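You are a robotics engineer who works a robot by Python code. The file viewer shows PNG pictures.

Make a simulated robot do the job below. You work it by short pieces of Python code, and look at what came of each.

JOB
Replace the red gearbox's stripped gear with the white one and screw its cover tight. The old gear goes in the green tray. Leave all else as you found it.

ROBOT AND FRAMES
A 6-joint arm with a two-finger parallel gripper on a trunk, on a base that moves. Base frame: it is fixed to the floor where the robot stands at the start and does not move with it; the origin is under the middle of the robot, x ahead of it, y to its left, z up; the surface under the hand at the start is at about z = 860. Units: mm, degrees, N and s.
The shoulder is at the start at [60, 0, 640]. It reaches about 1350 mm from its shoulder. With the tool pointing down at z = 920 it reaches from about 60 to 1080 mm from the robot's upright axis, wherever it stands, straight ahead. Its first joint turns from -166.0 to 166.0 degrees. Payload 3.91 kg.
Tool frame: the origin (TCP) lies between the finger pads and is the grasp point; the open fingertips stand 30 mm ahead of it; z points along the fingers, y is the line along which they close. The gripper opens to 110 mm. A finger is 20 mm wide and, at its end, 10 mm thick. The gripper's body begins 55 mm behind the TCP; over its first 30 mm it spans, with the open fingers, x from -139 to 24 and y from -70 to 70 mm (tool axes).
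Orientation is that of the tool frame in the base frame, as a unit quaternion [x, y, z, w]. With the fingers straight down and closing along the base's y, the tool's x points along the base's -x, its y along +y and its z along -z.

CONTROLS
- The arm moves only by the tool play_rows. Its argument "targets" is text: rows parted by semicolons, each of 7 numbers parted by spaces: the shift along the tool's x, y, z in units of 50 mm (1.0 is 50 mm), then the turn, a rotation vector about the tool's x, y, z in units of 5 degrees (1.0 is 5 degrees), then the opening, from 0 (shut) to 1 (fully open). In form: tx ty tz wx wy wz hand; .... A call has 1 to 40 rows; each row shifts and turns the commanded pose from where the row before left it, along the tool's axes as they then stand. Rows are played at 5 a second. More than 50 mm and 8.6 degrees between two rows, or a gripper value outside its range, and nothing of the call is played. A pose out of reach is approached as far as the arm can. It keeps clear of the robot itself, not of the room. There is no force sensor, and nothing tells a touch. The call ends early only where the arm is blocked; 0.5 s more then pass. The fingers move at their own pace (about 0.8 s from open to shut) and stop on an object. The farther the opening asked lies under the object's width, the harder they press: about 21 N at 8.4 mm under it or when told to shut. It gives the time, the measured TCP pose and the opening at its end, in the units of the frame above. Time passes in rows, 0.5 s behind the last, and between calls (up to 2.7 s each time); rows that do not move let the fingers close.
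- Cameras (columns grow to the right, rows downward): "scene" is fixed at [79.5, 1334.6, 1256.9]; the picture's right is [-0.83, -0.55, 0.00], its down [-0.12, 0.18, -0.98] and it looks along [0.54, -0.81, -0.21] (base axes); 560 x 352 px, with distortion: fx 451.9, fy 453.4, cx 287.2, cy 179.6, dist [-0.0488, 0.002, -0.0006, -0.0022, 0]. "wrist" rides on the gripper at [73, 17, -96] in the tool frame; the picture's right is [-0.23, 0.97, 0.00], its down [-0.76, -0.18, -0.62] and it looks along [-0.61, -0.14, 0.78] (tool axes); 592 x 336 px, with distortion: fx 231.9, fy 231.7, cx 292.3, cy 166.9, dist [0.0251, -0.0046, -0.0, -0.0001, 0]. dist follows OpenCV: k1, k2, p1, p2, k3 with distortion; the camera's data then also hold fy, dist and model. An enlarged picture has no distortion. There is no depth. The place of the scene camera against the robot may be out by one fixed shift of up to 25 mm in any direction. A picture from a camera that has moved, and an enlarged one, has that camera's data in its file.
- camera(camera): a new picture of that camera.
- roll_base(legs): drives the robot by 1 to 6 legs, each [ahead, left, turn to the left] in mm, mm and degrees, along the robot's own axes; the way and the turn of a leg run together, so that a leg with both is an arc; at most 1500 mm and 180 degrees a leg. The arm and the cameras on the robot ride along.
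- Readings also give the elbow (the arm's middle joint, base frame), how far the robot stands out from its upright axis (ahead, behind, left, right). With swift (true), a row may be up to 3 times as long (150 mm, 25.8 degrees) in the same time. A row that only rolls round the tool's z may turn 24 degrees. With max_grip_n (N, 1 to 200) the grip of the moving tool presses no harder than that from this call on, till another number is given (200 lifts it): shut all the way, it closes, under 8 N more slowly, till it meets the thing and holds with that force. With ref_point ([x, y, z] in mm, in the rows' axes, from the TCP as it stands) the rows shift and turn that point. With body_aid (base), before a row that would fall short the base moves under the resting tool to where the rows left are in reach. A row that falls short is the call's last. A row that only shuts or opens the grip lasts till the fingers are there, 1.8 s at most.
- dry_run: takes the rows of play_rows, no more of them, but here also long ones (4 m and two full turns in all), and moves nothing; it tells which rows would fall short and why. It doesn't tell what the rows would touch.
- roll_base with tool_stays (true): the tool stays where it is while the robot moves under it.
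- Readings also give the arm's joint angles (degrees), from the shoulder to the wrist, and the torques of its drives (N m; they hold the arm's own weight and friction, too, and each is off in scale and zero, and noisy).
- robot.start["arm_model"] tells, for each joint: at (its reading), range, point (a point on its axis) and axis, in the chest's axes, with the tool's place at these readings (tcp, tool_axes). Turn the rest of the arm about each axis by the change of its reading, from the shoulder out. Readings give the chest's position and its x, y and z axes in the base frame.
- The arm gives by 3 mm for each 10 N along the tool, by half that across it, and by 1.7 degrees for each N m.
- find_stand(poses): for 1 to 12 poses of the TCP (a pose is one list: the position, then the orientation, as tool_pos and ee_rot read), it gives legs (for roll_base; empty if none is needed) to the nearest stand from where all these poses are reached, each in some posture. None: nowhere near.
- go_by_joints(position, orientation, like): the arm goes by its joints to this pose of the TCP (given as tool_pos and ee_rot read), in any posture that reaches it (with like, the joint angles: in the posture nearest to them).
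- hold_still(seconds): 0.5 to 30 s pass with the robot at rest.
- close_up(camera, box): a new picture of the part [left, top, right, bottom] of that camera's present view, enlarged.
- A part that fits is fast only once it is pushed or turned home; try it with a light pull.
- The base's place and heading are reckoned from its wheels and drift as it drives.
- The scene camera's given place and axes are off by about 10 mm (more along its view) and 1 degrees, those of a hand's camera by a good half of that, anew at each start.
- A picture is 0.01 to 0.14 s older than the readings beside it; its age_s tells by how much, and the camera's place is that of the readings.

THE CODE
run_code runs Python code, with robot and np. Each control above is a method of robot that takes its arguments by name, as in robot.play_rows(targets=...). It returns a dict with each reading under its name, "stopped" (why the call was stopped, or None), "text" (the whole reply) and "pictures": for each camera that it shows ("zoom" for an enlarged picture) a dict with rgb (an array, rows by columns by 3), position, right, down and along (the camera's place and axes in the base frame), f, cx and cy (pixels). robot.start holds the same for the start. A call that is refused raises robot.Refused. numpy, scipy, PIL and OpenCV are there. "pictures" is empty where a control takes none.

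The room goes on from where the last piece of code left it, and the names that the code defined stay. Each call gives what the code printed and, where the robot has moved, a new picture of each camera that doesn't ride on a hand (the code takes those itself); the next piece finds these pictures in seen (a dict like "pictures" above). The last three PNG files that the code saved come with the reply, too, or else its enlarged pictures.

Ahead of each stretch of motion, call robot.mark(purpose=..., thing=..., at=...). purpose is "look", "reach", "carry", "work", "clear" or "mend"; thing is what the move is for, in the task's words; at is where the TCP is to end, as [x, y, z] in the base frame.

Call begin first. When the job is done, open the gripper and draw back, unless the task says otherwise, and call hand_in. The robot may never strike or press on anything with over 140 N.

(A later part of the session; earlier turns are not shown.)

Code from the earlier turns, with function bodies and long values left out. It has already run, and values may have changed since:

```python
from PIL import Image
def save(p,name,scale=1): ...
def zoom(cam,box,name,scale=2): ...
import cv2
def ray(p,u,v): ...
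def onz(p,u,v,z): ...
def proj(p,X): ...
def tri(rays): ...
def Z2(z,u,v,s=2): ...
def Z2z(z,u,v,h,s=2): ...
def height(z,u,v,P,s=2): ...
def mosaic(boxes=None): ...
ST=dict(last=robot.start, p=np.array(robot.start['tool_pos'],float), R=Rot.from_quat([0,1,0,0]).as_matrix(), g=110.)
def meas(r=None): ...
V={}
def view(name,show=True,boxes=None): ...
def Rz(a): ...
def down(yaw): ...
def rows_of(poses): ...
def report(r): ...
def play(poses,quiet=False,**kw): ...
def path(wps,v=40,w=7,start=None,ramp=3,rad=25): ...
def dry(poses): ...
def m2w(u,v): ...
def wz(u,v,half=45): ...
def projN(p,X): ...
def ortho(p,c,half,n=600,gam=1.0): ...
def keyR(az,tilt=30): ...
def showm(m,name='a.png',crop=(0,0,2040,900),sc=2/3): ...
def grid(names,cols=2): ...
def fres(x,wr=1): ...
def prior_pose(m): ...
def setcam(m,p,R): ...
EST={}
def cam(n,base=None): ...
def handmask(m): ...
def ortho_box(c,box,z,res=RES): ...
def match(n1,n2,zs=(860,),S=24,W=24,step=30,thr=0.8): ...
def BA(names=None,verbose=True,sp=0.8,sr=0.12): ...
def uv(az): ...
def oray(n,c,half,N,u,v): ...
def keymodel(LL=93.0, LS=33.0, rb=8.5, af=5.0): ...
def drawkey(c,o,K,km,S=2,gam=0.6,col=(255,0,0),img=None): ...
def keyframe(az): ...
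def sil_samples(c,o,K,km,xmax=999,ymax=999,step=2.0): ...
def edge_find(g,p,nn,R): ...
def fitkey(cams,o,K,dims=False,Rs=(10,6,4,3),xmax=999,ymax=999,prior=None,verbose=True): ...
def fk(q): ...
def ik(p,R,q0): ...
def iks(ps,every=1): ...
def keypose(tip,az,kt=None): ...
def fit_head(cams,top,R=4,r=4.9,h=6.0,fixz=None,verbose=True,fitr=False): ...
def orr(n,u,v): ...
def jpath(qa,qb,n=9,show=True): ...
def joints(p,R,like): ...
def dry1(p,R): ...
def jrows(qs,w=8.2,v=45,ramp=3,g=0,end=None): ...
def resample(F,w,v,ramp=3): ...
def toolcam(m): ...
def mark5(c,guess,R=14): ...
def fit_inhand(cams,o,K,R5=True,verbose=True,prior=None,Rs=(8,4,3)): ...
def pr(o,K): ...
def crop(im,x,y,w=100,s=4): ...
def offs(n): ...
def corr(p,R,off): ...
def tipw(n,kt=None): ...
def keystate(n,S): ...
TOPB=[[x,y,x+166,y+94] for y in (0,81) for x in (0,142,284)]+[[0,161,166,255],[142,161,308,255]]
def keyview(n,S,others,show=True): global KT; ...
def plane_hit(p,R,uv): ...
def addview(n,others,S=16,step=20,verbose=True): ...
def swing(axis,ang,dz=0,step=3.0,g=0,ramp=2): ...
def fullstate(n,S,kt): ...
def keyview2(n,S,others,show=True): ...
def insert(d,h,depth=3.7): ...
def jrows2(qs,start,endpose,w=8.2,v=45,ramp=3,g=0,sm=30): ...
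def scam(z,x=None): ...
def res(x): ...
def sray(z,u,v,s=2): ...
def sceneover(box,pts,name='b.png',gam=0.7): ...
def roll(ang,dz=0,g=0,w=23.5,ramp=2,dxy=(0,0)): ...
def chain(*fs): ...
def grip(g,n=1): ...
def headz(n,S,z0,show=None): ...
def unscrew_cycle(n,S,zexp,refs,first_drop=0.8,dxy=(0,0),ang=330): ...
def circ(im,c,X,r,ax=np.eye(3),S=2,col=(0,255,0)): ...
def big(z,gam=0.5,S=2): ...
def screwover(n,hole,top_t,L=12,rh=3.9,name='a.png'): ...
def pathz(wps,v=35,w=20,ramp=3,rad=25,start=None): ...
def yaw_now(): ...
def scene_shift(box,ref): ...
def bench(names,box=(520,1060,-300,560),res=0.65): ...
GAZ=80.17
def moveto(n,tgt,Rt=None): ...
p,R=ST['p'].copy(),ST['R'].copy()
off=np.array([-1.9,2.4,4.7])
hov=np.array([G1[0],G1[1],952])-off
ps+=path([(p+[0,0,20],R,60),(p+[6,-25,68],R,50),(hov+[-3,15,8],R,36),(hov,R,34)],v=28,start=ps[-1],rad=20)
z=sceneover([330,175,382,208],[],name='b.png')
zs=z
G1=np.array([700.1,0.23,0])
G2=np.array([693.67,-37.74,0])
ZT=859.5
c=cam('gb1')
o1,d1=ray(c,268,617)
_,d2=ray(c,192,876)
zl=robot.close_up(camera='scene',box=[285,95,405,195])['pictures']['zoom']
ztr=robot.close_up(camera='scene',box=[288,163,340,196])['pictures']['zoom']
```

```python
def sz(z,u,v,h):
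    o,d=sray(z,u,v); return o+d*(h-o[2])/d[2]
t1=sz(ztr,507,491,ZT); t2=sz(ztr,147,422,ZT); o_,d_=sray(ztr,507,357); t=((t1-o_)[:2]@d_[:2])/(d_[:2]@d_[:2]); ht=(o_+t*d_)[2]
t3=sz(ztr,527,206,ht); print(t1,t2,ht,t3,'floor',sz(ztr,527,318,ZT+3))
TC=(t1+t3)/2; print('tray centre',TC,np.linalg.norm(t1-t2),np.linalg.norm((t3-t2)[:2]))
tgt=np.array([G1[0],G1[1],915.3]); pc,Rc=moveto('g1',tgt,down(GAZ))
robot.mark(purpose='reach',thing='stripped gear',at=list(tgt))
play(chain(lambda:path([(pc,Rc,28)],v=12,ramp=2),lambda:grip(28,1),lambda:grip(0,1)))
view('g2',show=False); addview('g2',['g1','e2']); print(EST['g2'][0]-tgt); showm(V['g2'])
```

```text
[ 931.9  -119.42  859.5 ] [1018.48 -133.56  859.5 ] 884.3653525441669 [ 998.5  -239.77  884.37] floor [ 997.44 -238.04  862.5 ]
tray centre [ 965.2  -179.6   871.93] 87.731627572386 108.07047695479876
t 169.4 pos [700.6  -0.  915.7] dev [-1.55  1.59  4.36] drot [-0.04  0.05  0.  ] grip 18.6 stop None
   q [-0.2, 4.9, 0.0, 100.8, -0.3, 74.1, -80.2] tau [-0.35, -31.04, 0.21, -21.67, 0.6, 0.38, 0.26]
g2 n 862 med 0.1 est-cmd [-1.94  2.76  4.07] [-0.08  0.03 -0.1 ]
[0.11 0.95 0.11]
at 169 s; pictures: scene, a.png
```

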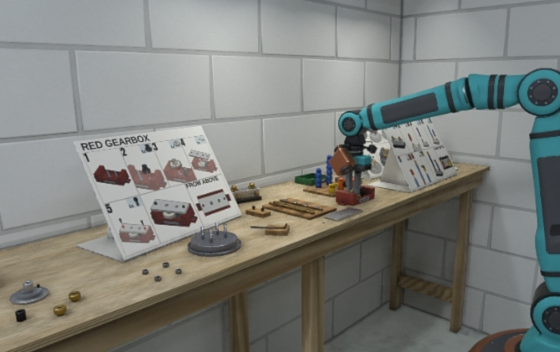

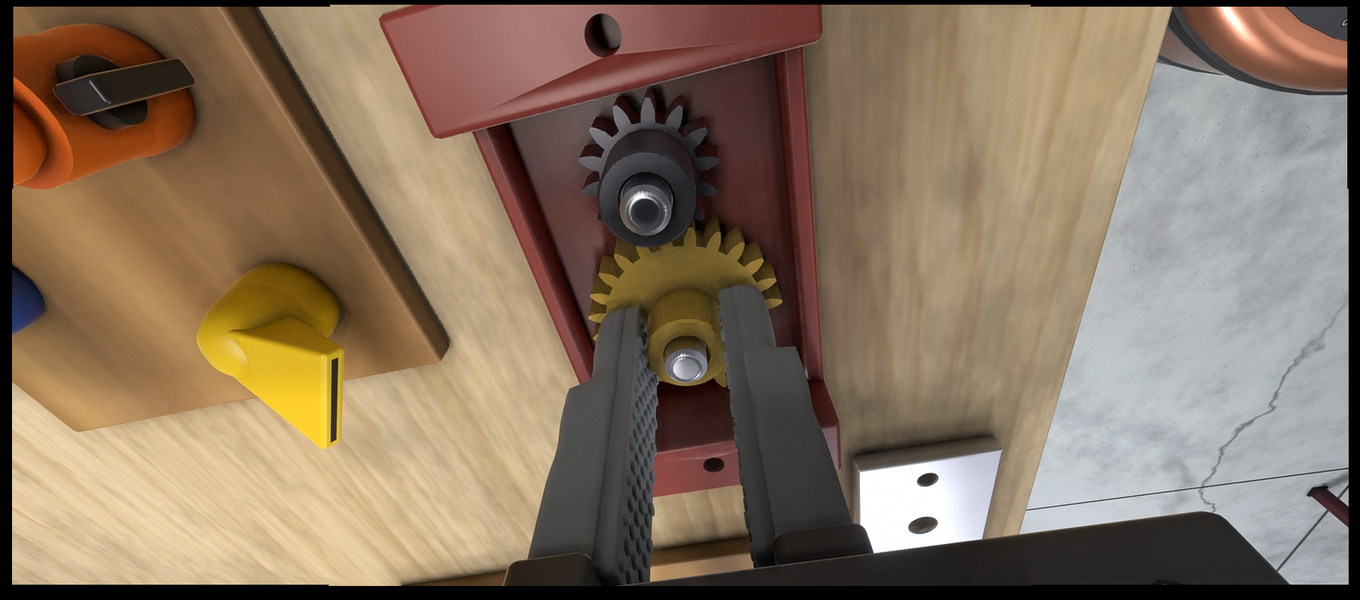

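```python
p,R=ST['p'].copy(),ST['R'].copy(); off=np.array([-1.5,2.0,4.0]); hov=np.array([963,-183,960.])-off
robot.mark(purpose='carry',thing='stripped gear to the green tray',at=[963,-183,906.5])
ps=[(p+[0,0,z],R,0) for z in(2,7,16,28)]
ps+=path([(p+[0,0,60],R,0),([790,-55,1052],down(84),0),([935,-165,1052],down(92),0),(hov+[0,0,60],down(95),0),(hov,down(95),0)],v=32,start=ps[-1],rad=22,ramp=2)
iks(ps,3); dry(ps); play(ps)
view('t1',show=False); addview('t1',['gb1','start','e1','g1'],S=24); showm(V['t1']); print(EST['t1'][0])
z=sceneover([270,110,390,200],[],name='b.png')
```

```text
0 [702.  -2. 913.] [  0.   6.   0. 100.  -0.  74. -81.] dq 1.0 wrist [ 702.   -1. 1118.] 
3 [702.  -2. 939.] [  0.   5.   0.  98.  -0.  77. -81.] dq 1.0 wrist [ 702.   -1. 1144.] 
6 [732. -20. 998.] [  2.   8.   0.  89.  -0.  83. -83.] dq 4.0 wrist [ 731.  -19. 1203.] 
9 [ 794.  -58. 1050.] [  5.  14.   0.  75.   0.  91. -89.] dq 5.0 wrist [ 794.  -58. 1255.] 
12 [ 866. -113. 1052.] [  8.  23.   0.  63.   0.  94. -96.] dq 4.0 wrist [ 866. -113. 1257.] 
15 [ 937. -166. 1046.] [  11.   33.    0.   47.    0.  100. -103.] dq 5.0 wrist [ 937. -166. 1251.] 
18 [ 964. -185.  971.] [  12.   35.    0.   51.    0.   93. -107.] dq 4.0 wrist [ 965. -185. 1176.] 
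19 [ 964. -185.  956.] [  12.   35.    0.   53.    0.   92. -107.] dq 2.0 wrist [ 965. -185. 1161.] 
20 every row is in reach
t 174.7 pos [ 963.  -182.2  961.2] dev [-1.5  2.8  5.2] drot [-0.16 -0.01 -0.22] grip 18.6 stop None
   q [11.5, 33.9, 0.0, 54.2, -0.1, 91.7, -106.3] tau [-0.47, -60.23, -0.3, -22.62, 0.49, 0.32, 0.2]
t1 n 38 med 0.21 est-cmd [-2.49  2.05  4.37] [-0.17 -0.   -0.16]
[ 962.01 -182.95  960.37]
at 175 s; pictures: scene, a.png, b.png
```

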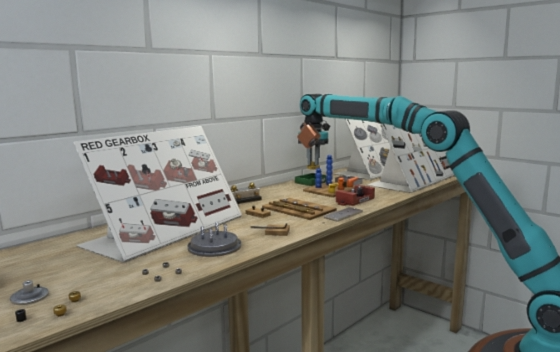

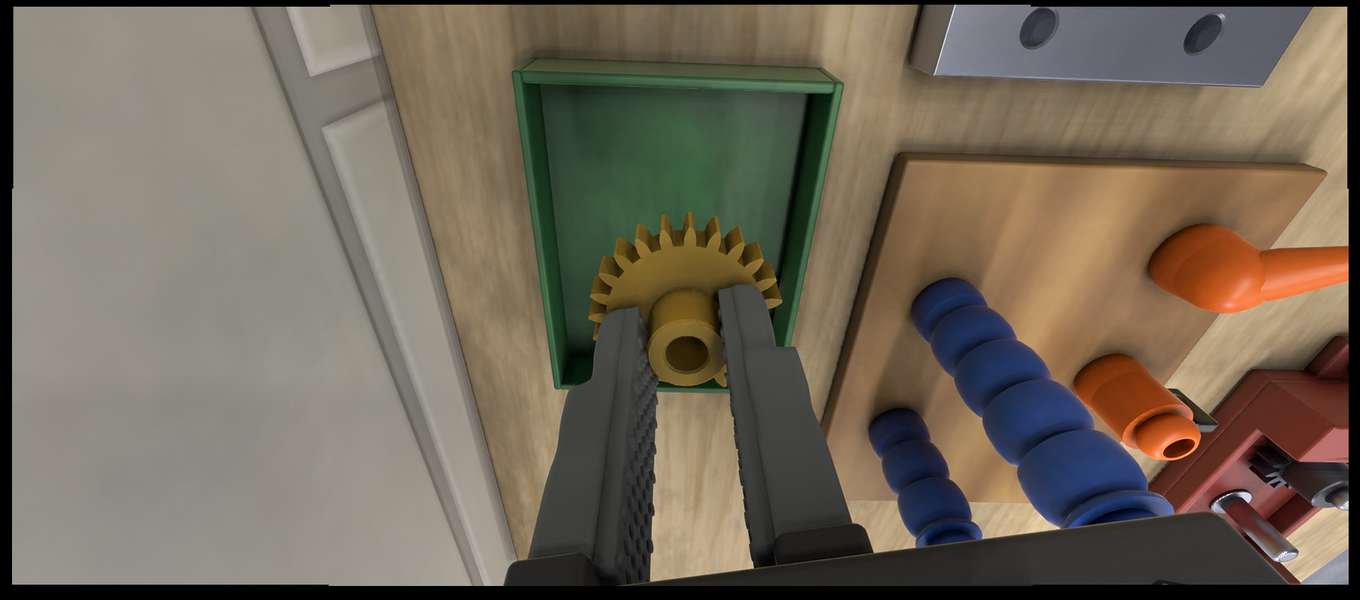

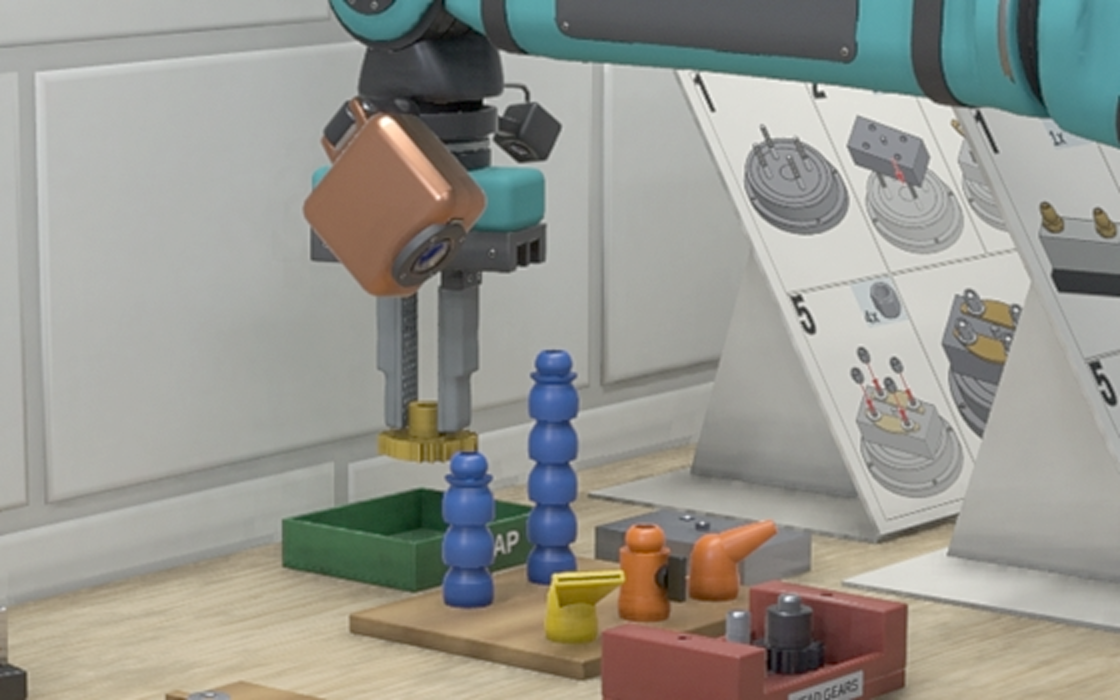

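```python
p,R=ST['p'].copy(),ST['R'].copy(); pe=EST['t1'][0]
z=sceneover([300,155,336,178],[pe+[0,0,-43.4],pe+[0,0,-17.9]],name='b.png')
pd=p+[1.5,1,906.4-pe[2]]
robot.mark(purpose='carry',thing='stripped gear into the green tray',at=[963.5,-182,906.4])
play(chain(lambda:path([(pd,R,0)],v=16,ramp=3),lambda:grip(0,1),lambda:grip(32,1)))
view('t2',show=False,boxes=TOPB); 
zw=robot.close_up(camera='scene',box=[435,152,480,181])['pictures']['zoom']
zw2=robot.close_up(camera='scene',box=[370,95,510,200])['pictures']['zoom']; save(zw2,'a.png',2)
print('gear rim',sz(zw,560,452,ZT),'hub top',sz(zw,466,302,ZT+25.5))
print('right wall',sz(zw,440,240,ZT),sz(zw,1110,312,ZT)); print('board right corner',sz(zw,548,553,ZT)); print('table edge',sz(zw,1115,442,ZT),sz(zw,450,695,ZT))
```

```text
t 176.7 pos [ 963.6 -182.5  905.3] dev [-2.4   1.5   3.27] drot [-0.08  0.08 -0.22] grip 31.7 stop None
   q [11.4, 33.6, 0.0, 60.3, 0.0, 85.9, -106.2] tau [1.78, -59.82, 0.36, -22.98, 0.6, 0.35, 0.24]
gear rim [ 525.67 -717.08  859.5 ] hub top [ 545.51 -722.57  885.  ]
right wall [ 600.07 -933.42  859.5 ] [ 468.1  -916.57  859.5 ]
board right corner [ 505.42 -622.03  859.5 ]
table edge [ 441.01 -778.36  859.5 ] [ 491.2  -494.87  859.5 ]
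at 177 s; pictures: scene, b.png, a.png
```

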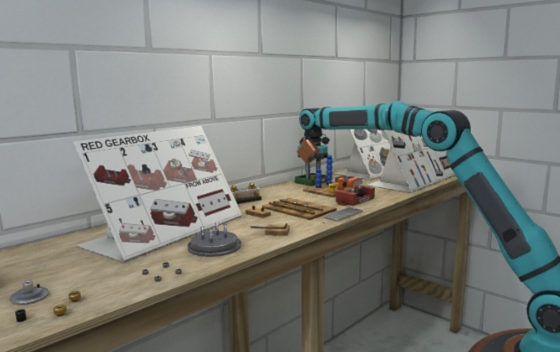

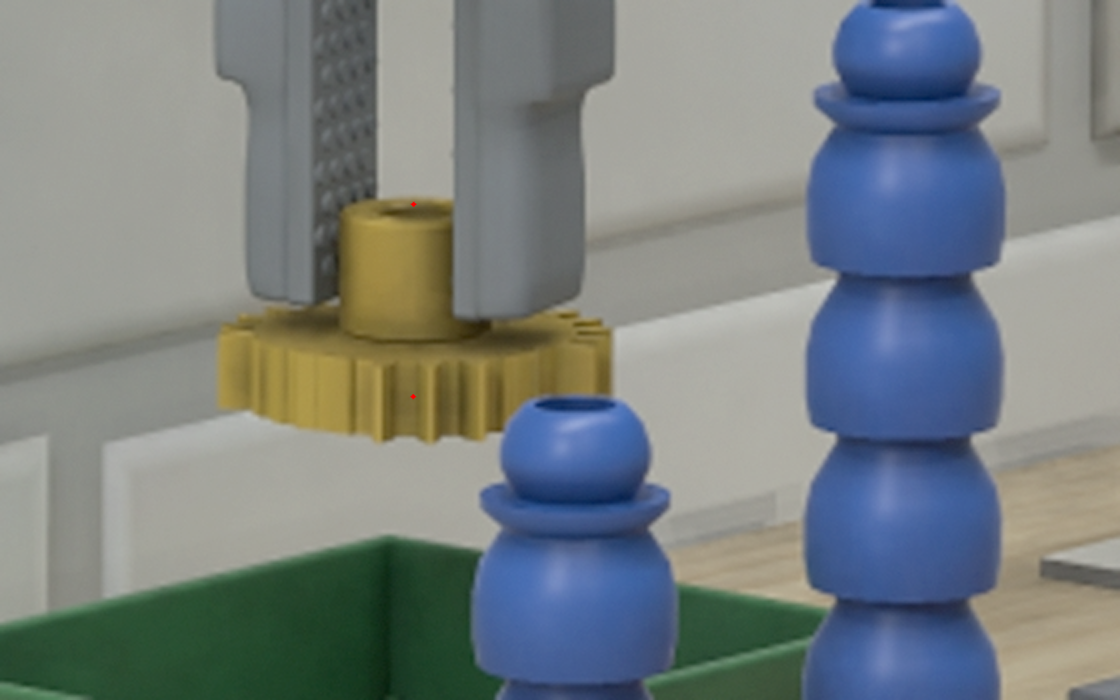

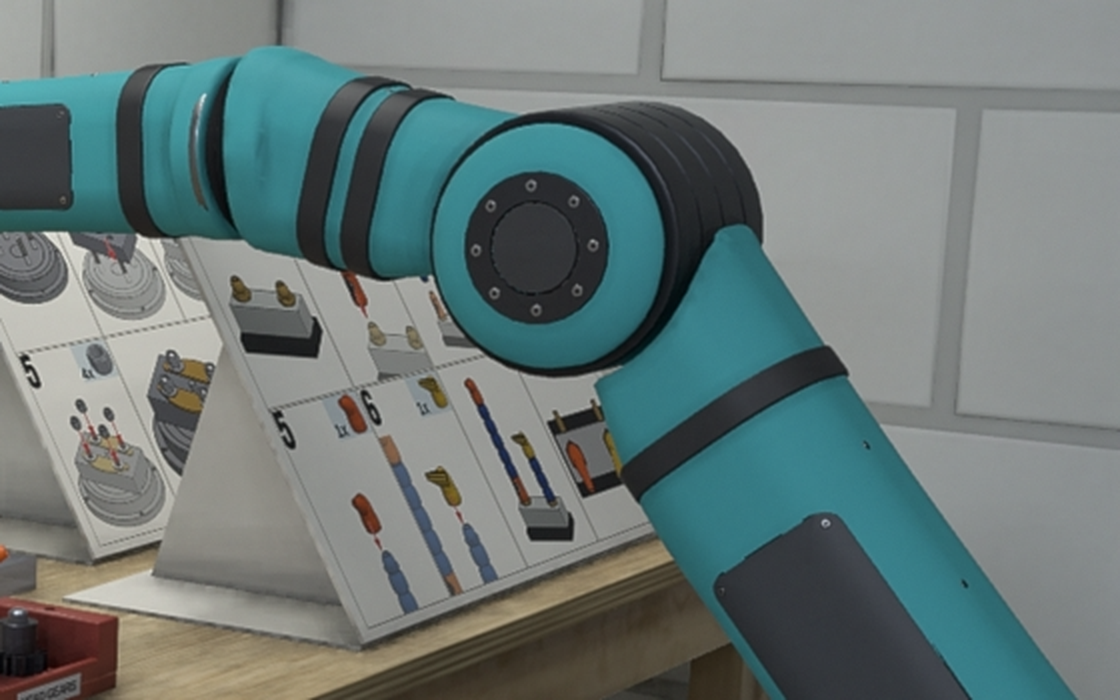

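```python
def boxpts(x,y,z,n=4): return np.array([[a,b,c] for a in np.linspace(*x,n) for b in np.linspace(*y,n) for c in np.linspace(*z,n)])
HAND=np.vstack([boxpts((-10,10),(-32,32),(-55,30)),boxpts((-24,24),(-62,62),(-95,-55),5),boxpts((-139,-80),(-38,38),(-135,-50),5),boxpts((60,98),(0,36),(-120,-82),3),boxpts((-45,45),(-45,45),(-250,-95),4)])
ex=uv(-9.83); ey=uv(80.17)
def board(c,ex_,w):
    ey_=np.cross([0,0,1],ex_); P=[]
    for a in np.linspace(0,1,30):
        for b in np.linspace(0,1,42):
            P.append(c+ex_*150*a+np.array([0,0,264*a])+ey_*w*b); P.append(c+ex_*150+np.array([0,0,264*a])+ey_*w*b)
    return np.array(P)
OBS=dict(hoses=board(np.array([569,-211,860.]),ex,-417),liner=board(np.array([780,-336,860.]),ex,-417),red=board(np.array([900,336,860.]),uv(0),420),
 tall=np.array([[868+12*np.cos(t),-142+12*np.sin(t),z] for t in np.arange(0,6.28,.8) for z in np.arange(875,985,6)]),
 short=np.array([[880+12*np.cos(t),-79+12*np.sin(t),z] for t in np.arange(0,6.28,.8) for z in np.arange(875,943,6)]))
from scipy.spatial import cKDTree
TR={k:cKDTree(v) for k,v in OBS.items()}
def clear(ps,extra=None,off=(-2,2,4)):
    q=np.array(ST['last']['joint angles']); best={}
    H=HAND if extra is None else np.vstack([HAND,extra])
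    for i,(p,R,g) in enumerate(ps):
        p=p+off; q,e=ik(p,R,q); J=fk(q)[2]; P=H@R.T+p; F=np.linspace(J[3]+[0,0,30],J[5],20)
        d={k:min(t.query(P)[0].min(),t.query(F)[0].min()-55) for k,t in TR.items()}
        d['back']=((np.array([1059,-182,0])-P)@ex).min(); d['right']=((P-np.array([600,-933,0]))@ey).min()
        for k,v in d.items():
            if k not in best or v<best[k][0]: best[k]=(round(float(v)),i)
    print('clearance',best)
p,R=ST['p'].copy(),ST['R'].copy(); WG=np.array([545,-723,0.]); hov=np.array([535,-722,985.])
ps=path([(p+[0,0,30],R,32),(p+[-5,3,125],down(93),34),([790,-125,1150],down(70),36),([665,-245,1200],down(40),40),([530,-590,1165],down(-5),40),([528,-715,1085],down(-15),40),(hov,down(-15),40)],v=45,w=8,rad=50)
clear(ps); iks(ps,4); dry(ps)
```

```text
clearance {'hoses': (37, 27), 'liner': (79, 0), 'red': (371, 4), 'tall': (27, 0), 'short': (39, 0), 'back': (28, 0), 'right': (135, 27)}
0 [ 966. -184.  917.] [  11.   35.    0.   58.    0.   87. -106.] dq 2.0 wrist [ 966. -184. 1122.] 
4 [ 921. -168. 1056.] [ 11.  31.   0.  49.   0. 100. -99.] dq 4.0 wrist [ 921. -168. 1261.] 
8 [ 785. -139. 1150.] [ 11.  17.   0.  61.   0. 102. -79.] dq 5.0 wrist [ 785. -139. 1355.] 
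12 [ 667. -252. 1196.] [ 22.   9.   0.  66.  -0. 105. -62.] dq 3.0 wrist [ 667. -252. 1401.] 
16 [ 599. -413. 1183.] [ 37.  11.   0.  65.  -0. 104. -55.] dq 4.0 wrist [ 599. -413. 1388.] 
20 [ 538. -575. 1164.] [ 50.  18.   0.  57.  -0. 104. -47.] dq 3.0 wrist [ 538. -575. 1369.] 
24 [ 529. -711. 1070.] [ 56.  28.   0.  53.  -0.  99. -42.] dq 3.0 wrist [ 529. -711. 1275.] 
27 [ 535. -722.  985.] [ 57.  28.   0.  62.  -0.  90. -42.] dq 2.0 wrist [ 535. -722. 1190.] 
28 every row is in reach
at 177 s; pictures: scene
```

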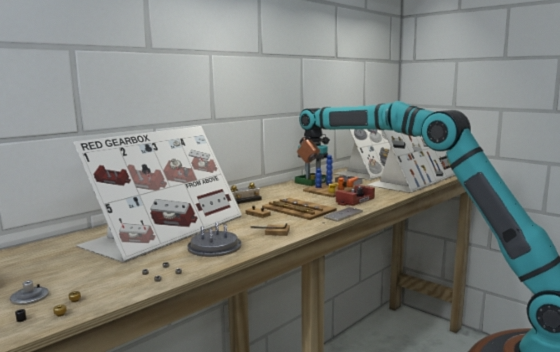

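```python
hov=np.array([522,-722,1040.])
ps=path([(p+[0,0,30],R,32),(p+[-5,3,125],down(93),34),([790,-125,1150],down(70),36),([665,-245,1200],down(40),40),([530,-590,1165],down(-5),40),([520,-715,1100],down(-15),40),(hov,down(-15),40)],v=45,w=8,rad=50)
clear(ps)
robot.mark(purpose='reach',thing='white gear',at=[545,-723,903])
play(ps)
view('w1',show=False); showm(V['w1'])
z=sceneover([288,163,340,196],[],name='b.png')
```

```text
clearance {'hoses': (39, 11), 'liner': (79, 0), 'red': (371, 4), 'tall': (27, 0), 'short': (39, 0), 'back': (28, 0), 'right': (132, 26)}
t 182.5 pos [ 516.6 -720.1 1043.4] dev [-5.4  1.9  3.4] drot [ 0.1  -0.13 -0.17] grip 39.9 stop None
   q [57.7, 26.7, 0.0, 57.0, 0.2, 96.1, -42.5] tau [0.82, -54.47, 0.21, -22.18, 0.27, -0.06, 0.22]
at 183 s; pictures: scene, a.png, b.png
```

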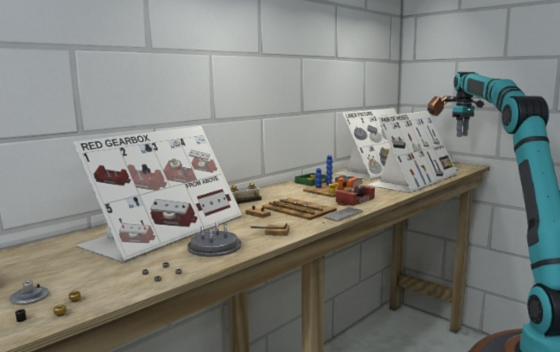

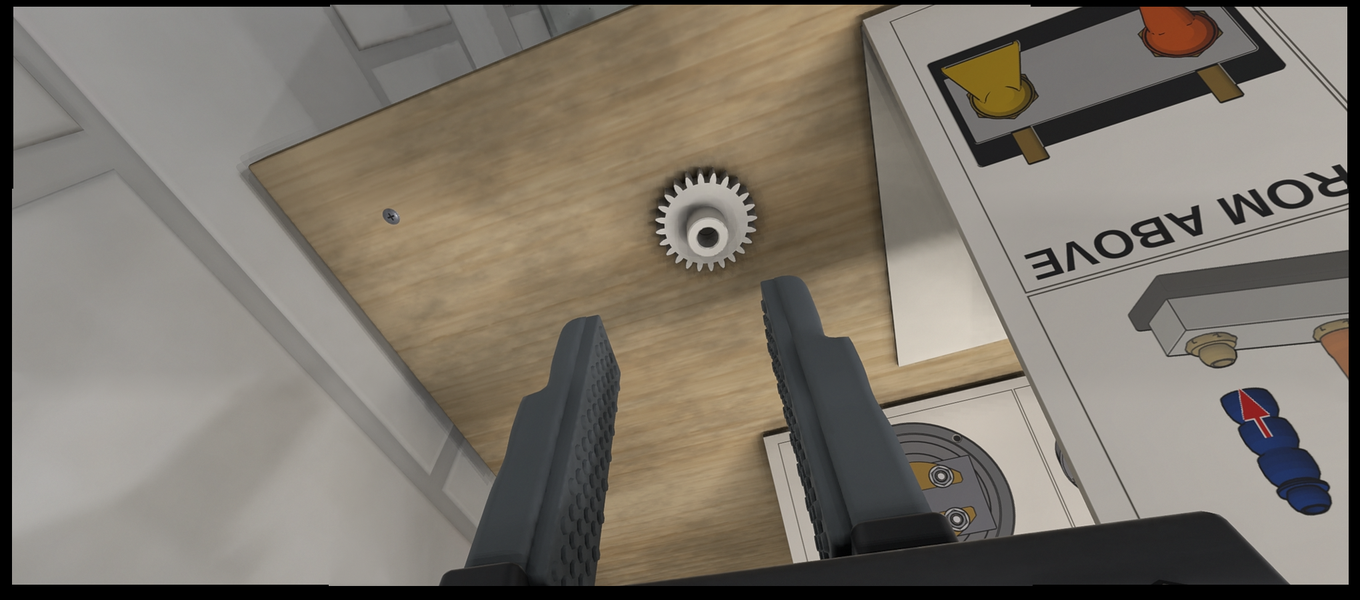

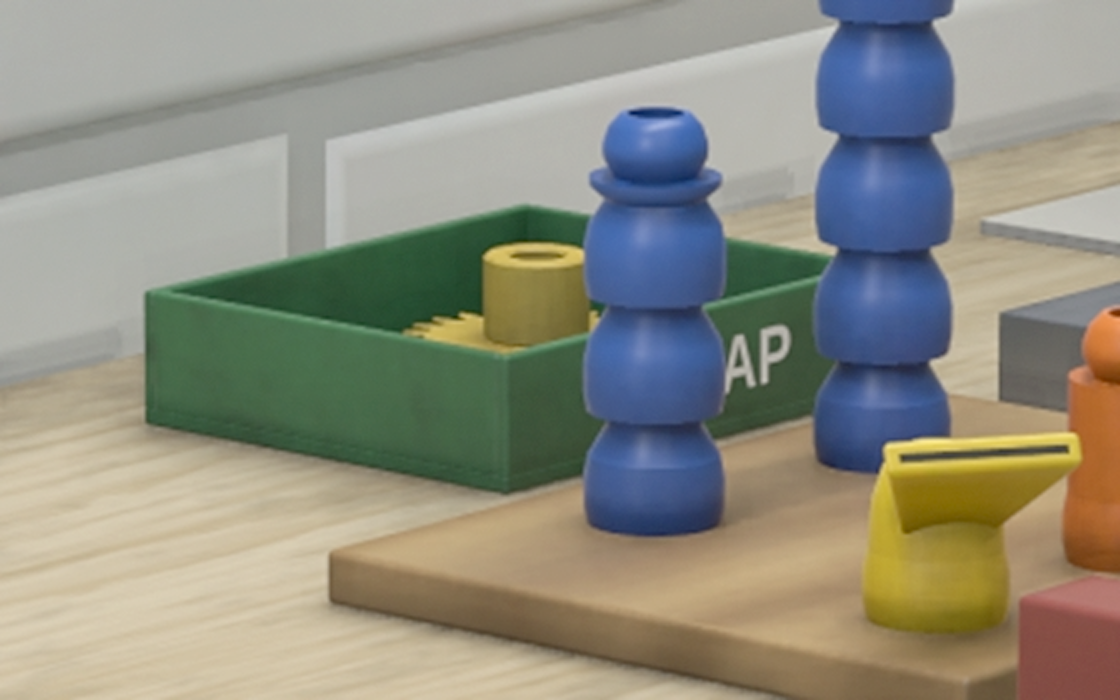

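```python
c=cam('w1'); WG=onz(c,707.7*1.5+.25,236.7*1.5+.25,885.5); print(WG,offs('w1')[0],'board corner',onz(c,863*1.5,22*1.5,863))
tgt=np.array([WG[0],WG[1],926]); pc,Rc=moveto('w1',tgt,down(-15))
ps=path([(pc+[-2,0,30],Rc,38),(pc,Rc,36)],v=28,rad=15); clear(ps,off=offs('w1')[0])
robot.mark(purpose='reach',thing='white gear',at=[WG[0],WG[1],903])
play(ps)
view('w2',show=False); addview('w2',['w1'],S=20); showm(V['w2'])
Image.fromarray(np.hstack([ortho(cam(n),[WG[0],WG[1],885.5],30,n=600) for n in('w1','w2')])).save('b.png')
```

```text
[ 549.18 -721.18  885.5 ] [-5.01  1.93  3.46] board corner [ 504.24 -626.13  863.  ]
clearance {'hoses': (27, 6), 'liner': (75, 6), 'red': (891, 6), 'tall': (547, 6), 'short': (604, 6), 'back': (269, 6), 'right': (132, 0)}
t 184.7 pos [ 549.5 -719.7  926.6] dev [-4.69  3.41  4.06] drot [ 0.2   0.03 -0.38] grip 36.2 stop None
   q [55.8, 27.6, 0.0, 68.0, 0.0, 84.2, -40.7] tau [0.8, -54.16, -0.74, -22.43, 0.43, 0.16, 0.26]
w2 n 586 med 0.09 est-cmd [-5.15  3.12  3.37] [ 0.22  0.16 -0.18]
at 185 s; pictures: scene, a.png, b.png
```

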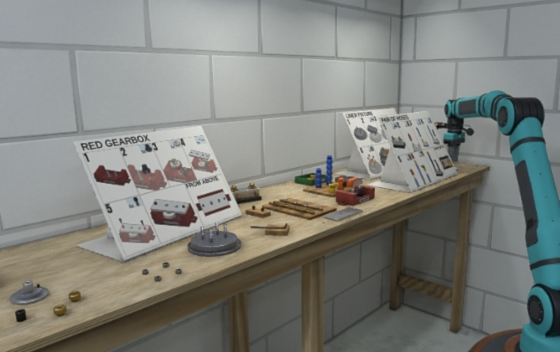

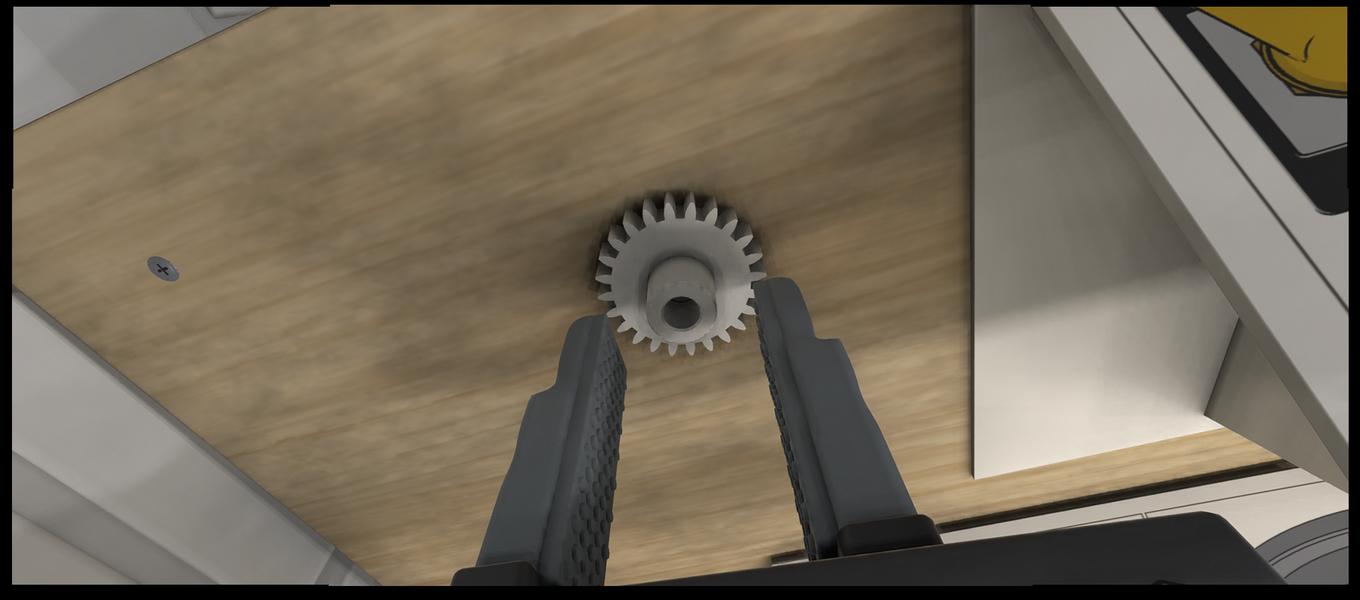

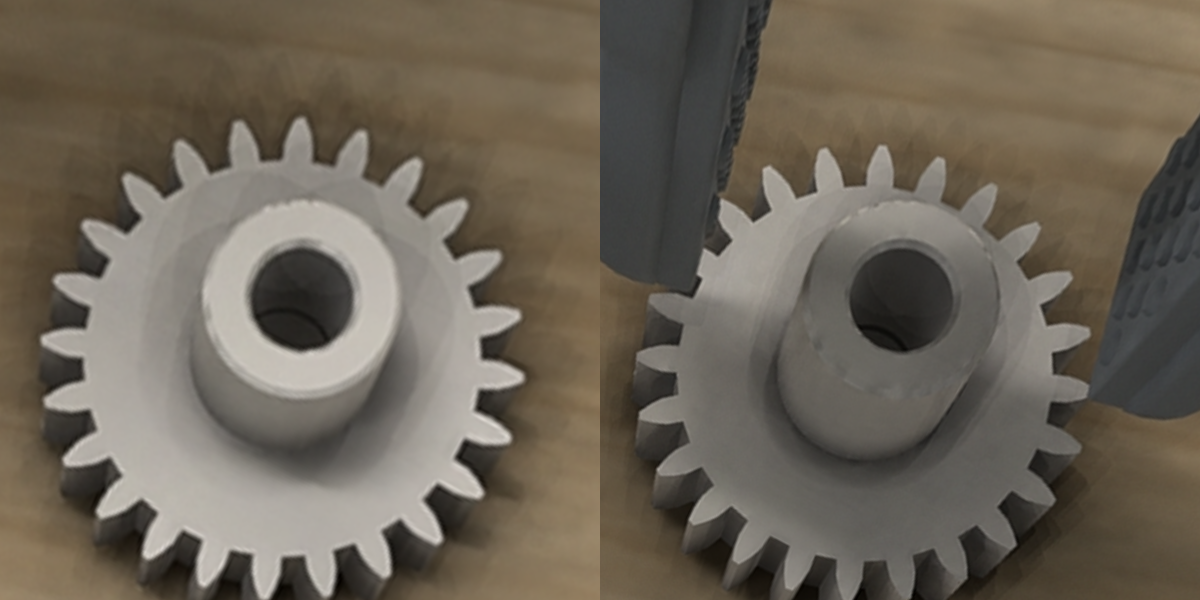

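```python
WG=WG+[0.55,-0.35,0]; tgt=np.array([WG[0],WG[1],902.8]); pc,Rc=moveto('w2',tgt,down(-15))
play(chain(lambda:path([(pc,Rc,27)],v=10,ramp=2),lambda:grip(27,1),lambda:grip(0,1)))
view('w3',show=False); addview('w3',['w1','w2']); print(EST['w3'][0]-tgt)
def teeth(c,cen,ax,z_out,N,r0,r1,amask=None,name=None):
    """phase of the teeth on the plane through cen spanned by ax[:,0], ax[:,1]"""
    th=np.arange(0,360,0.25); rr=np.linspace(r0,r1,60); t=np.radians(th)
    X=np.array(cen)+rr[:,None,None]*(np.cos(t)[None,:,None]*ax[:,0]+np.sin(t)[None,:,None]*ax[:,1])
    q=projN(c,X).astype(np.float32); im=cv2.remap(c['rgb'],q[...,0],q[...,1],cv2.INTER_CUBIC)[::-1]
    im=cv2.resize((255*(im/255)**.7).astype(np.uint8),(1440,200))
    for a in range(0,360,30): cv2.line(im,(a*4,185),(a*4,200),(255,0,0),1); cv2.putText(im,str(a),(a*4+2,197),0,0.4,(255,0,0),1)
    return im
I3=np.eye(3)
ims=[teeth(cam('w1'),[WG[0],WG[1],869.5],I3,0,26,19,27),teeth(cam('w2'),[WG[0],WG[1],869.5],I3,0,26,19,27),teeth(cam('w3'),[WG[0],WG[1],869.5],I3,0,26,19,27),
     teeth(cam('g1'),[G1[0],G1[1],881.4],I3,0,26,19,27),teeth(cam('g1'),[G2[0],G2[1],881.4],I3,0,15,10,18),teeth(cam('g2'),[G2[0],G2[1],881.4],I3,0,15,10,18)]
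Image.fromarray(np.vstack(ims)).save('a.png')
Image.fromarray(np.hstack([ortho(cam('w3'),[WG[0],WG[1],zz],30,n=600) for zz in(869.5,885.5)])).save('b.png')
```

```text
t 186.4 pos [ 550.6 -720.3  903.5] dev [-4.28  4.35  4.07] drot [-0.01  0.19 -0.35] grip 18.7 stop None
   q [55.8, 27.9, 0.0, 70.0, 0.0, 81.7, -40.7] tau [0.43, -53.04, 0.99, -21.07, 0.59, 0.04, 0.21]
w3 n 1140 med 0.09 est-cmd [-4.61  2.99  3.7 ] [-0.06  0.2  -0.28]
[ 0.54 -0.13  0.33]
at 186 s; pictures: scene, a.png, b.png
```

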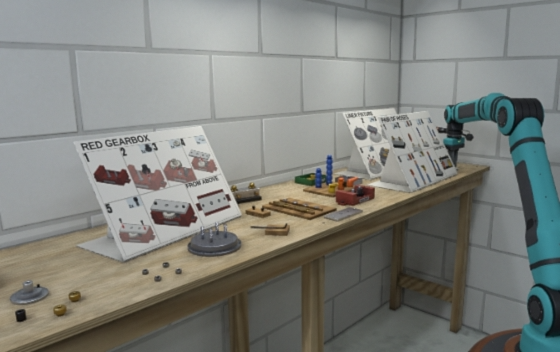

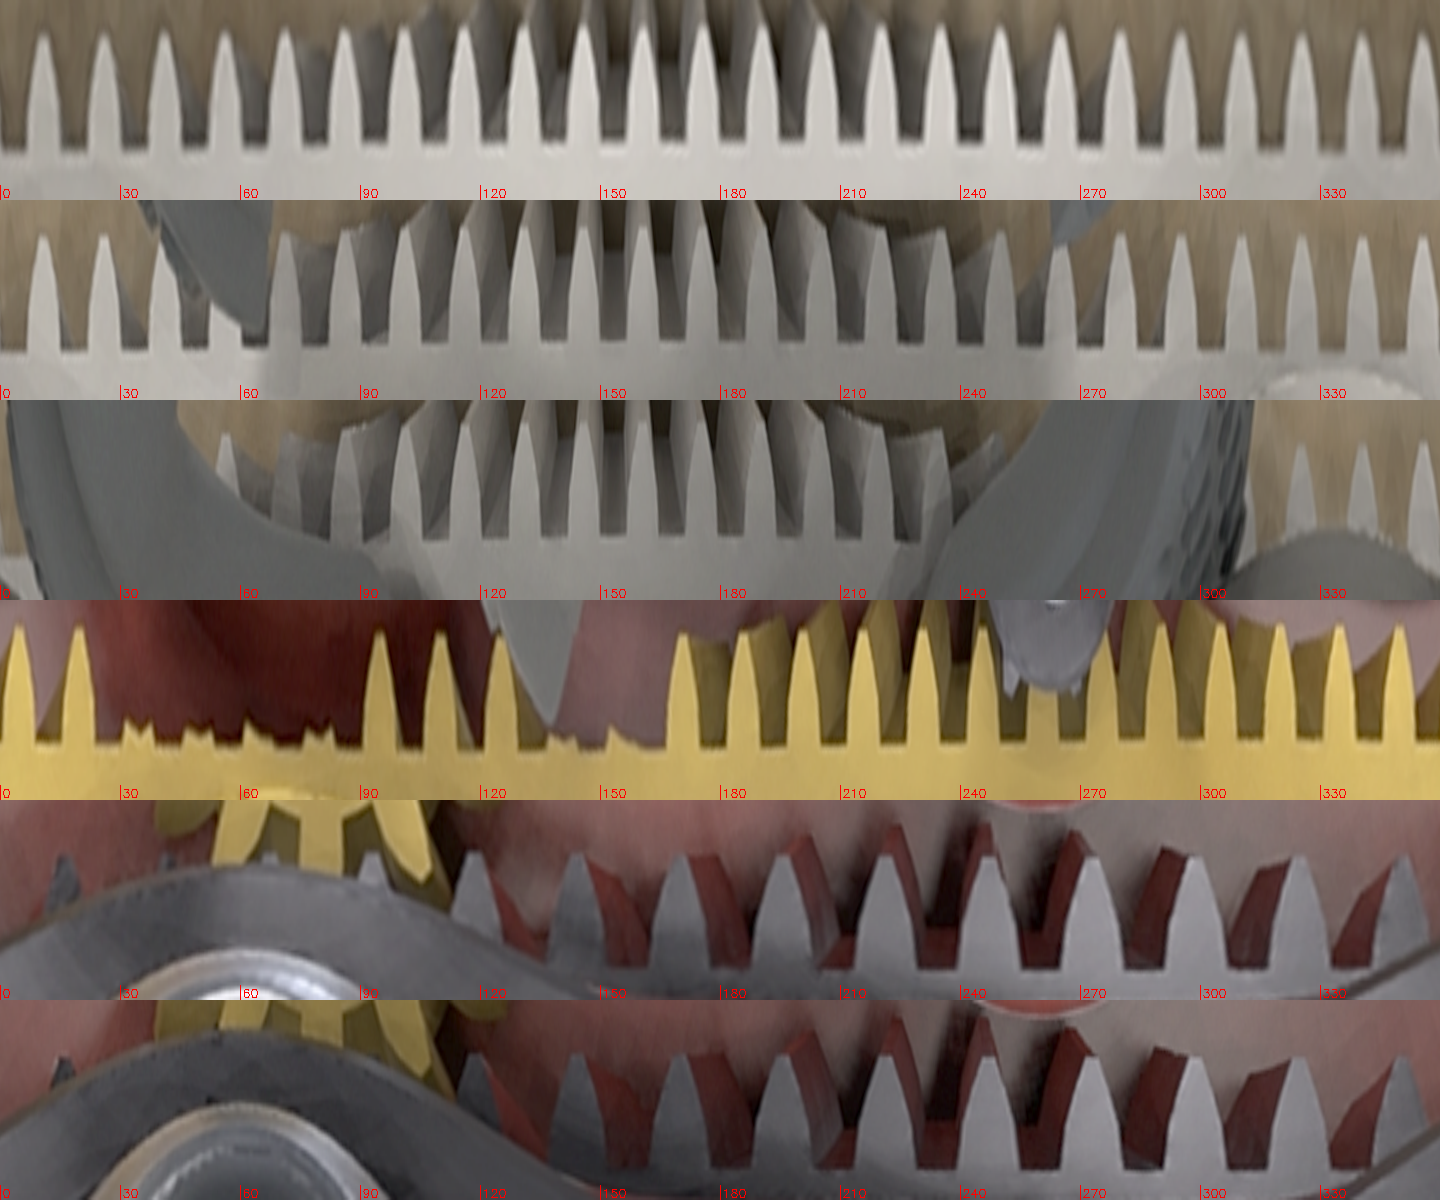

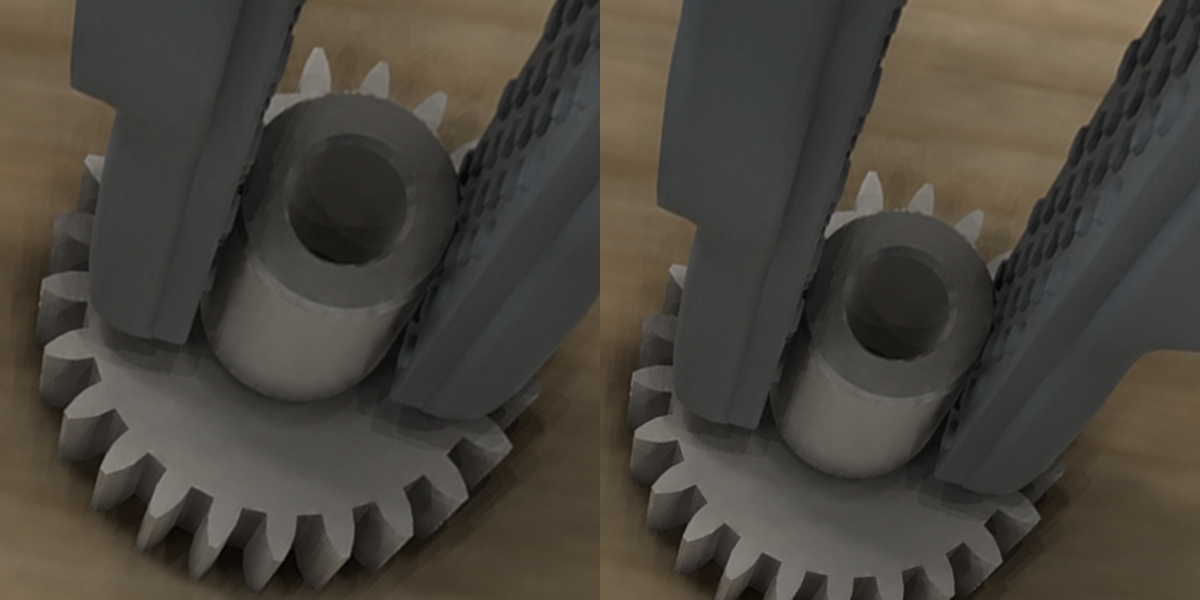

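```python
p3,R3=EST['w3']; GT=R3.T@(WG+[-0.35,0.25,0]-p3); print('hub top in tool',GT)
def yaw_of(R): return np.degrees(np.arctan2(-R[1,0],-R[0,0]))
y3=yaw_of(R3); PH=10.6-y3; yg=y3-5.3+105; print(y3,yg)
p,R=ST['p'].copy(),ST['R'].copy(); off=np.array([-2.2,2.5,4.0]); Rg=down(yg+0.25)
hov=np.array([G1[0],G1[1],902.8+5+26])-Rg@GT-off
ps=[(p+[0,0,z],R,0) for z in(3,12)]
ps+=path([(p+[-8,0,60],R,0),([520,-715,1100],down(-15),0),([520,-590,1160],down(-5),0),([570,-250,1160],down(35),0),([670,-50,1090],down(72),0),(hov+[0,0,45],Rg,0),(hov,Rg,0)],v=45,w=8,rad=50,start=ps[-1])
GE=np.array([[26*np.cos(t),26*np.sin(t),44] for t in np.arange(0,6.28,.5)])
clear(ps,GE); dry(ps)
robot.mark(purpose='carry',thing='white gear to its shaft',at=[G1[0],G1[1],915.0])
play(ps)
view('g3',show=False); addview('g3',['g1','e1','c1','gb1'],S=20); showm(V['g3'])
p,R=EST['g3']; print('gear axis - shaft',p+R@(GT+[0,0,26])-G1-[0,0,902.8],'phase',(yaw_of(R)+PH)%15)
z=sceneover([335,172,375,197],[p+R@(GT+[0,0,26]),p+R@GT,G1+[0,0,902.8]],name='b.png')
```

```text
hub top in tool [ 0.97  0.22 17.63]
-15.102456587744095 84.5975434122559
clearance {'hoses': (26, 0), 'liner': (62, 0), 'red': (283, 27), 'tall': (146, 27), 'short': (136, 27), 'back': (265, 1), 'right': (135, 3)}
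28 every row is in reach
t 192.9 pos [701.2   0.3 952.2] dev [-1.41  1.62  4.77] drot [ 0.15 -0.17 -0.12] grip 18.7 stop None
   q [-0.1, 4.4, 0.0, 97.4, 0.1, 77.9, -84.6] tau [1.32, -30.39, 0.9, -22.51, 0.35, 0.05, 0.29]
g3 n 2019 med 0.08 est-cmd [-1.42  3.03  5.01] [ 0.06 -0.08 -0.15]
gear axis - shaft [0.84 0.58 6.  ] phase 5.39693279591566
at 193 s; pictures: scene, a.png, b.png
```

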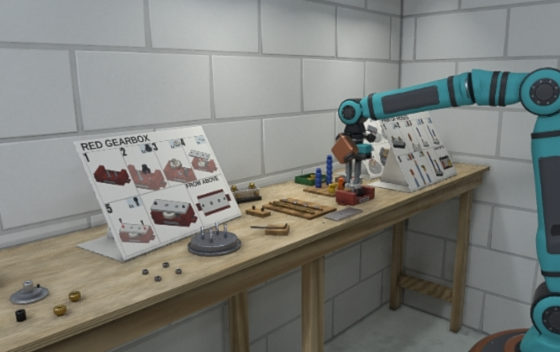

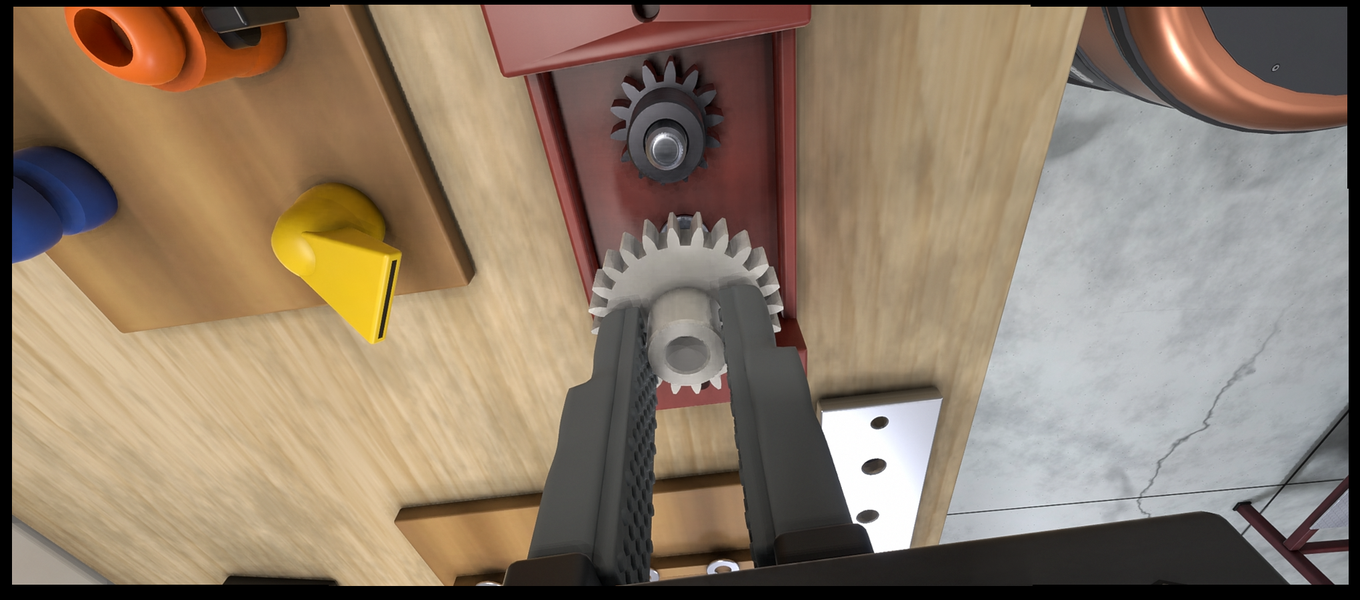

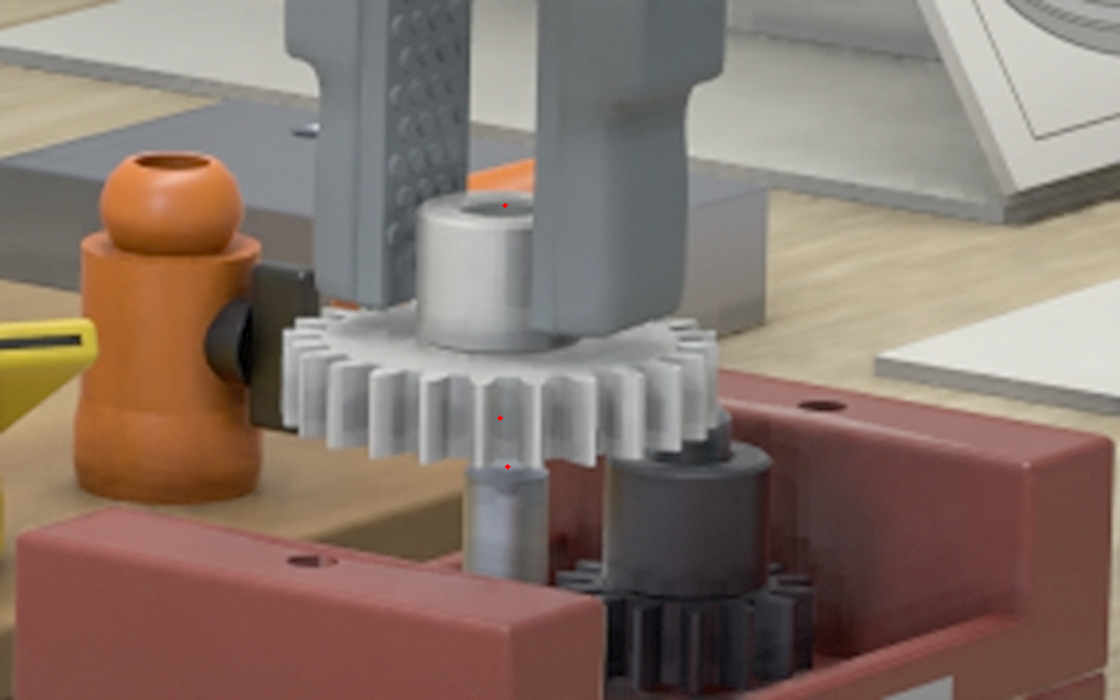

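```python
c=cam('g3'); cen=p+R@(GT+[0,0,16])
ims=[teeth(c,cen,I3,0,24,19,27),teeth(cam('g1'),[G1[0],G1[1],881.4],I3,0,26,19,27),teeth(cam('g1'),[G2[0],G2[1],881.4],I3,0,15,10,18),teeth(c,[G2[0],G2[1],881.4],I3,0,15,10,18)]
Image.fromarray(np.vstack(ims)).save('a.png')
Image.fromarray(np.hstack([ortho(c,p+R@GT,14,n=500),ortho(c,[G2[0],G2[1],902.8],14,n=500)])).save('b.png')
```

```text
at 193 s; pictures: a.png, b.png
```

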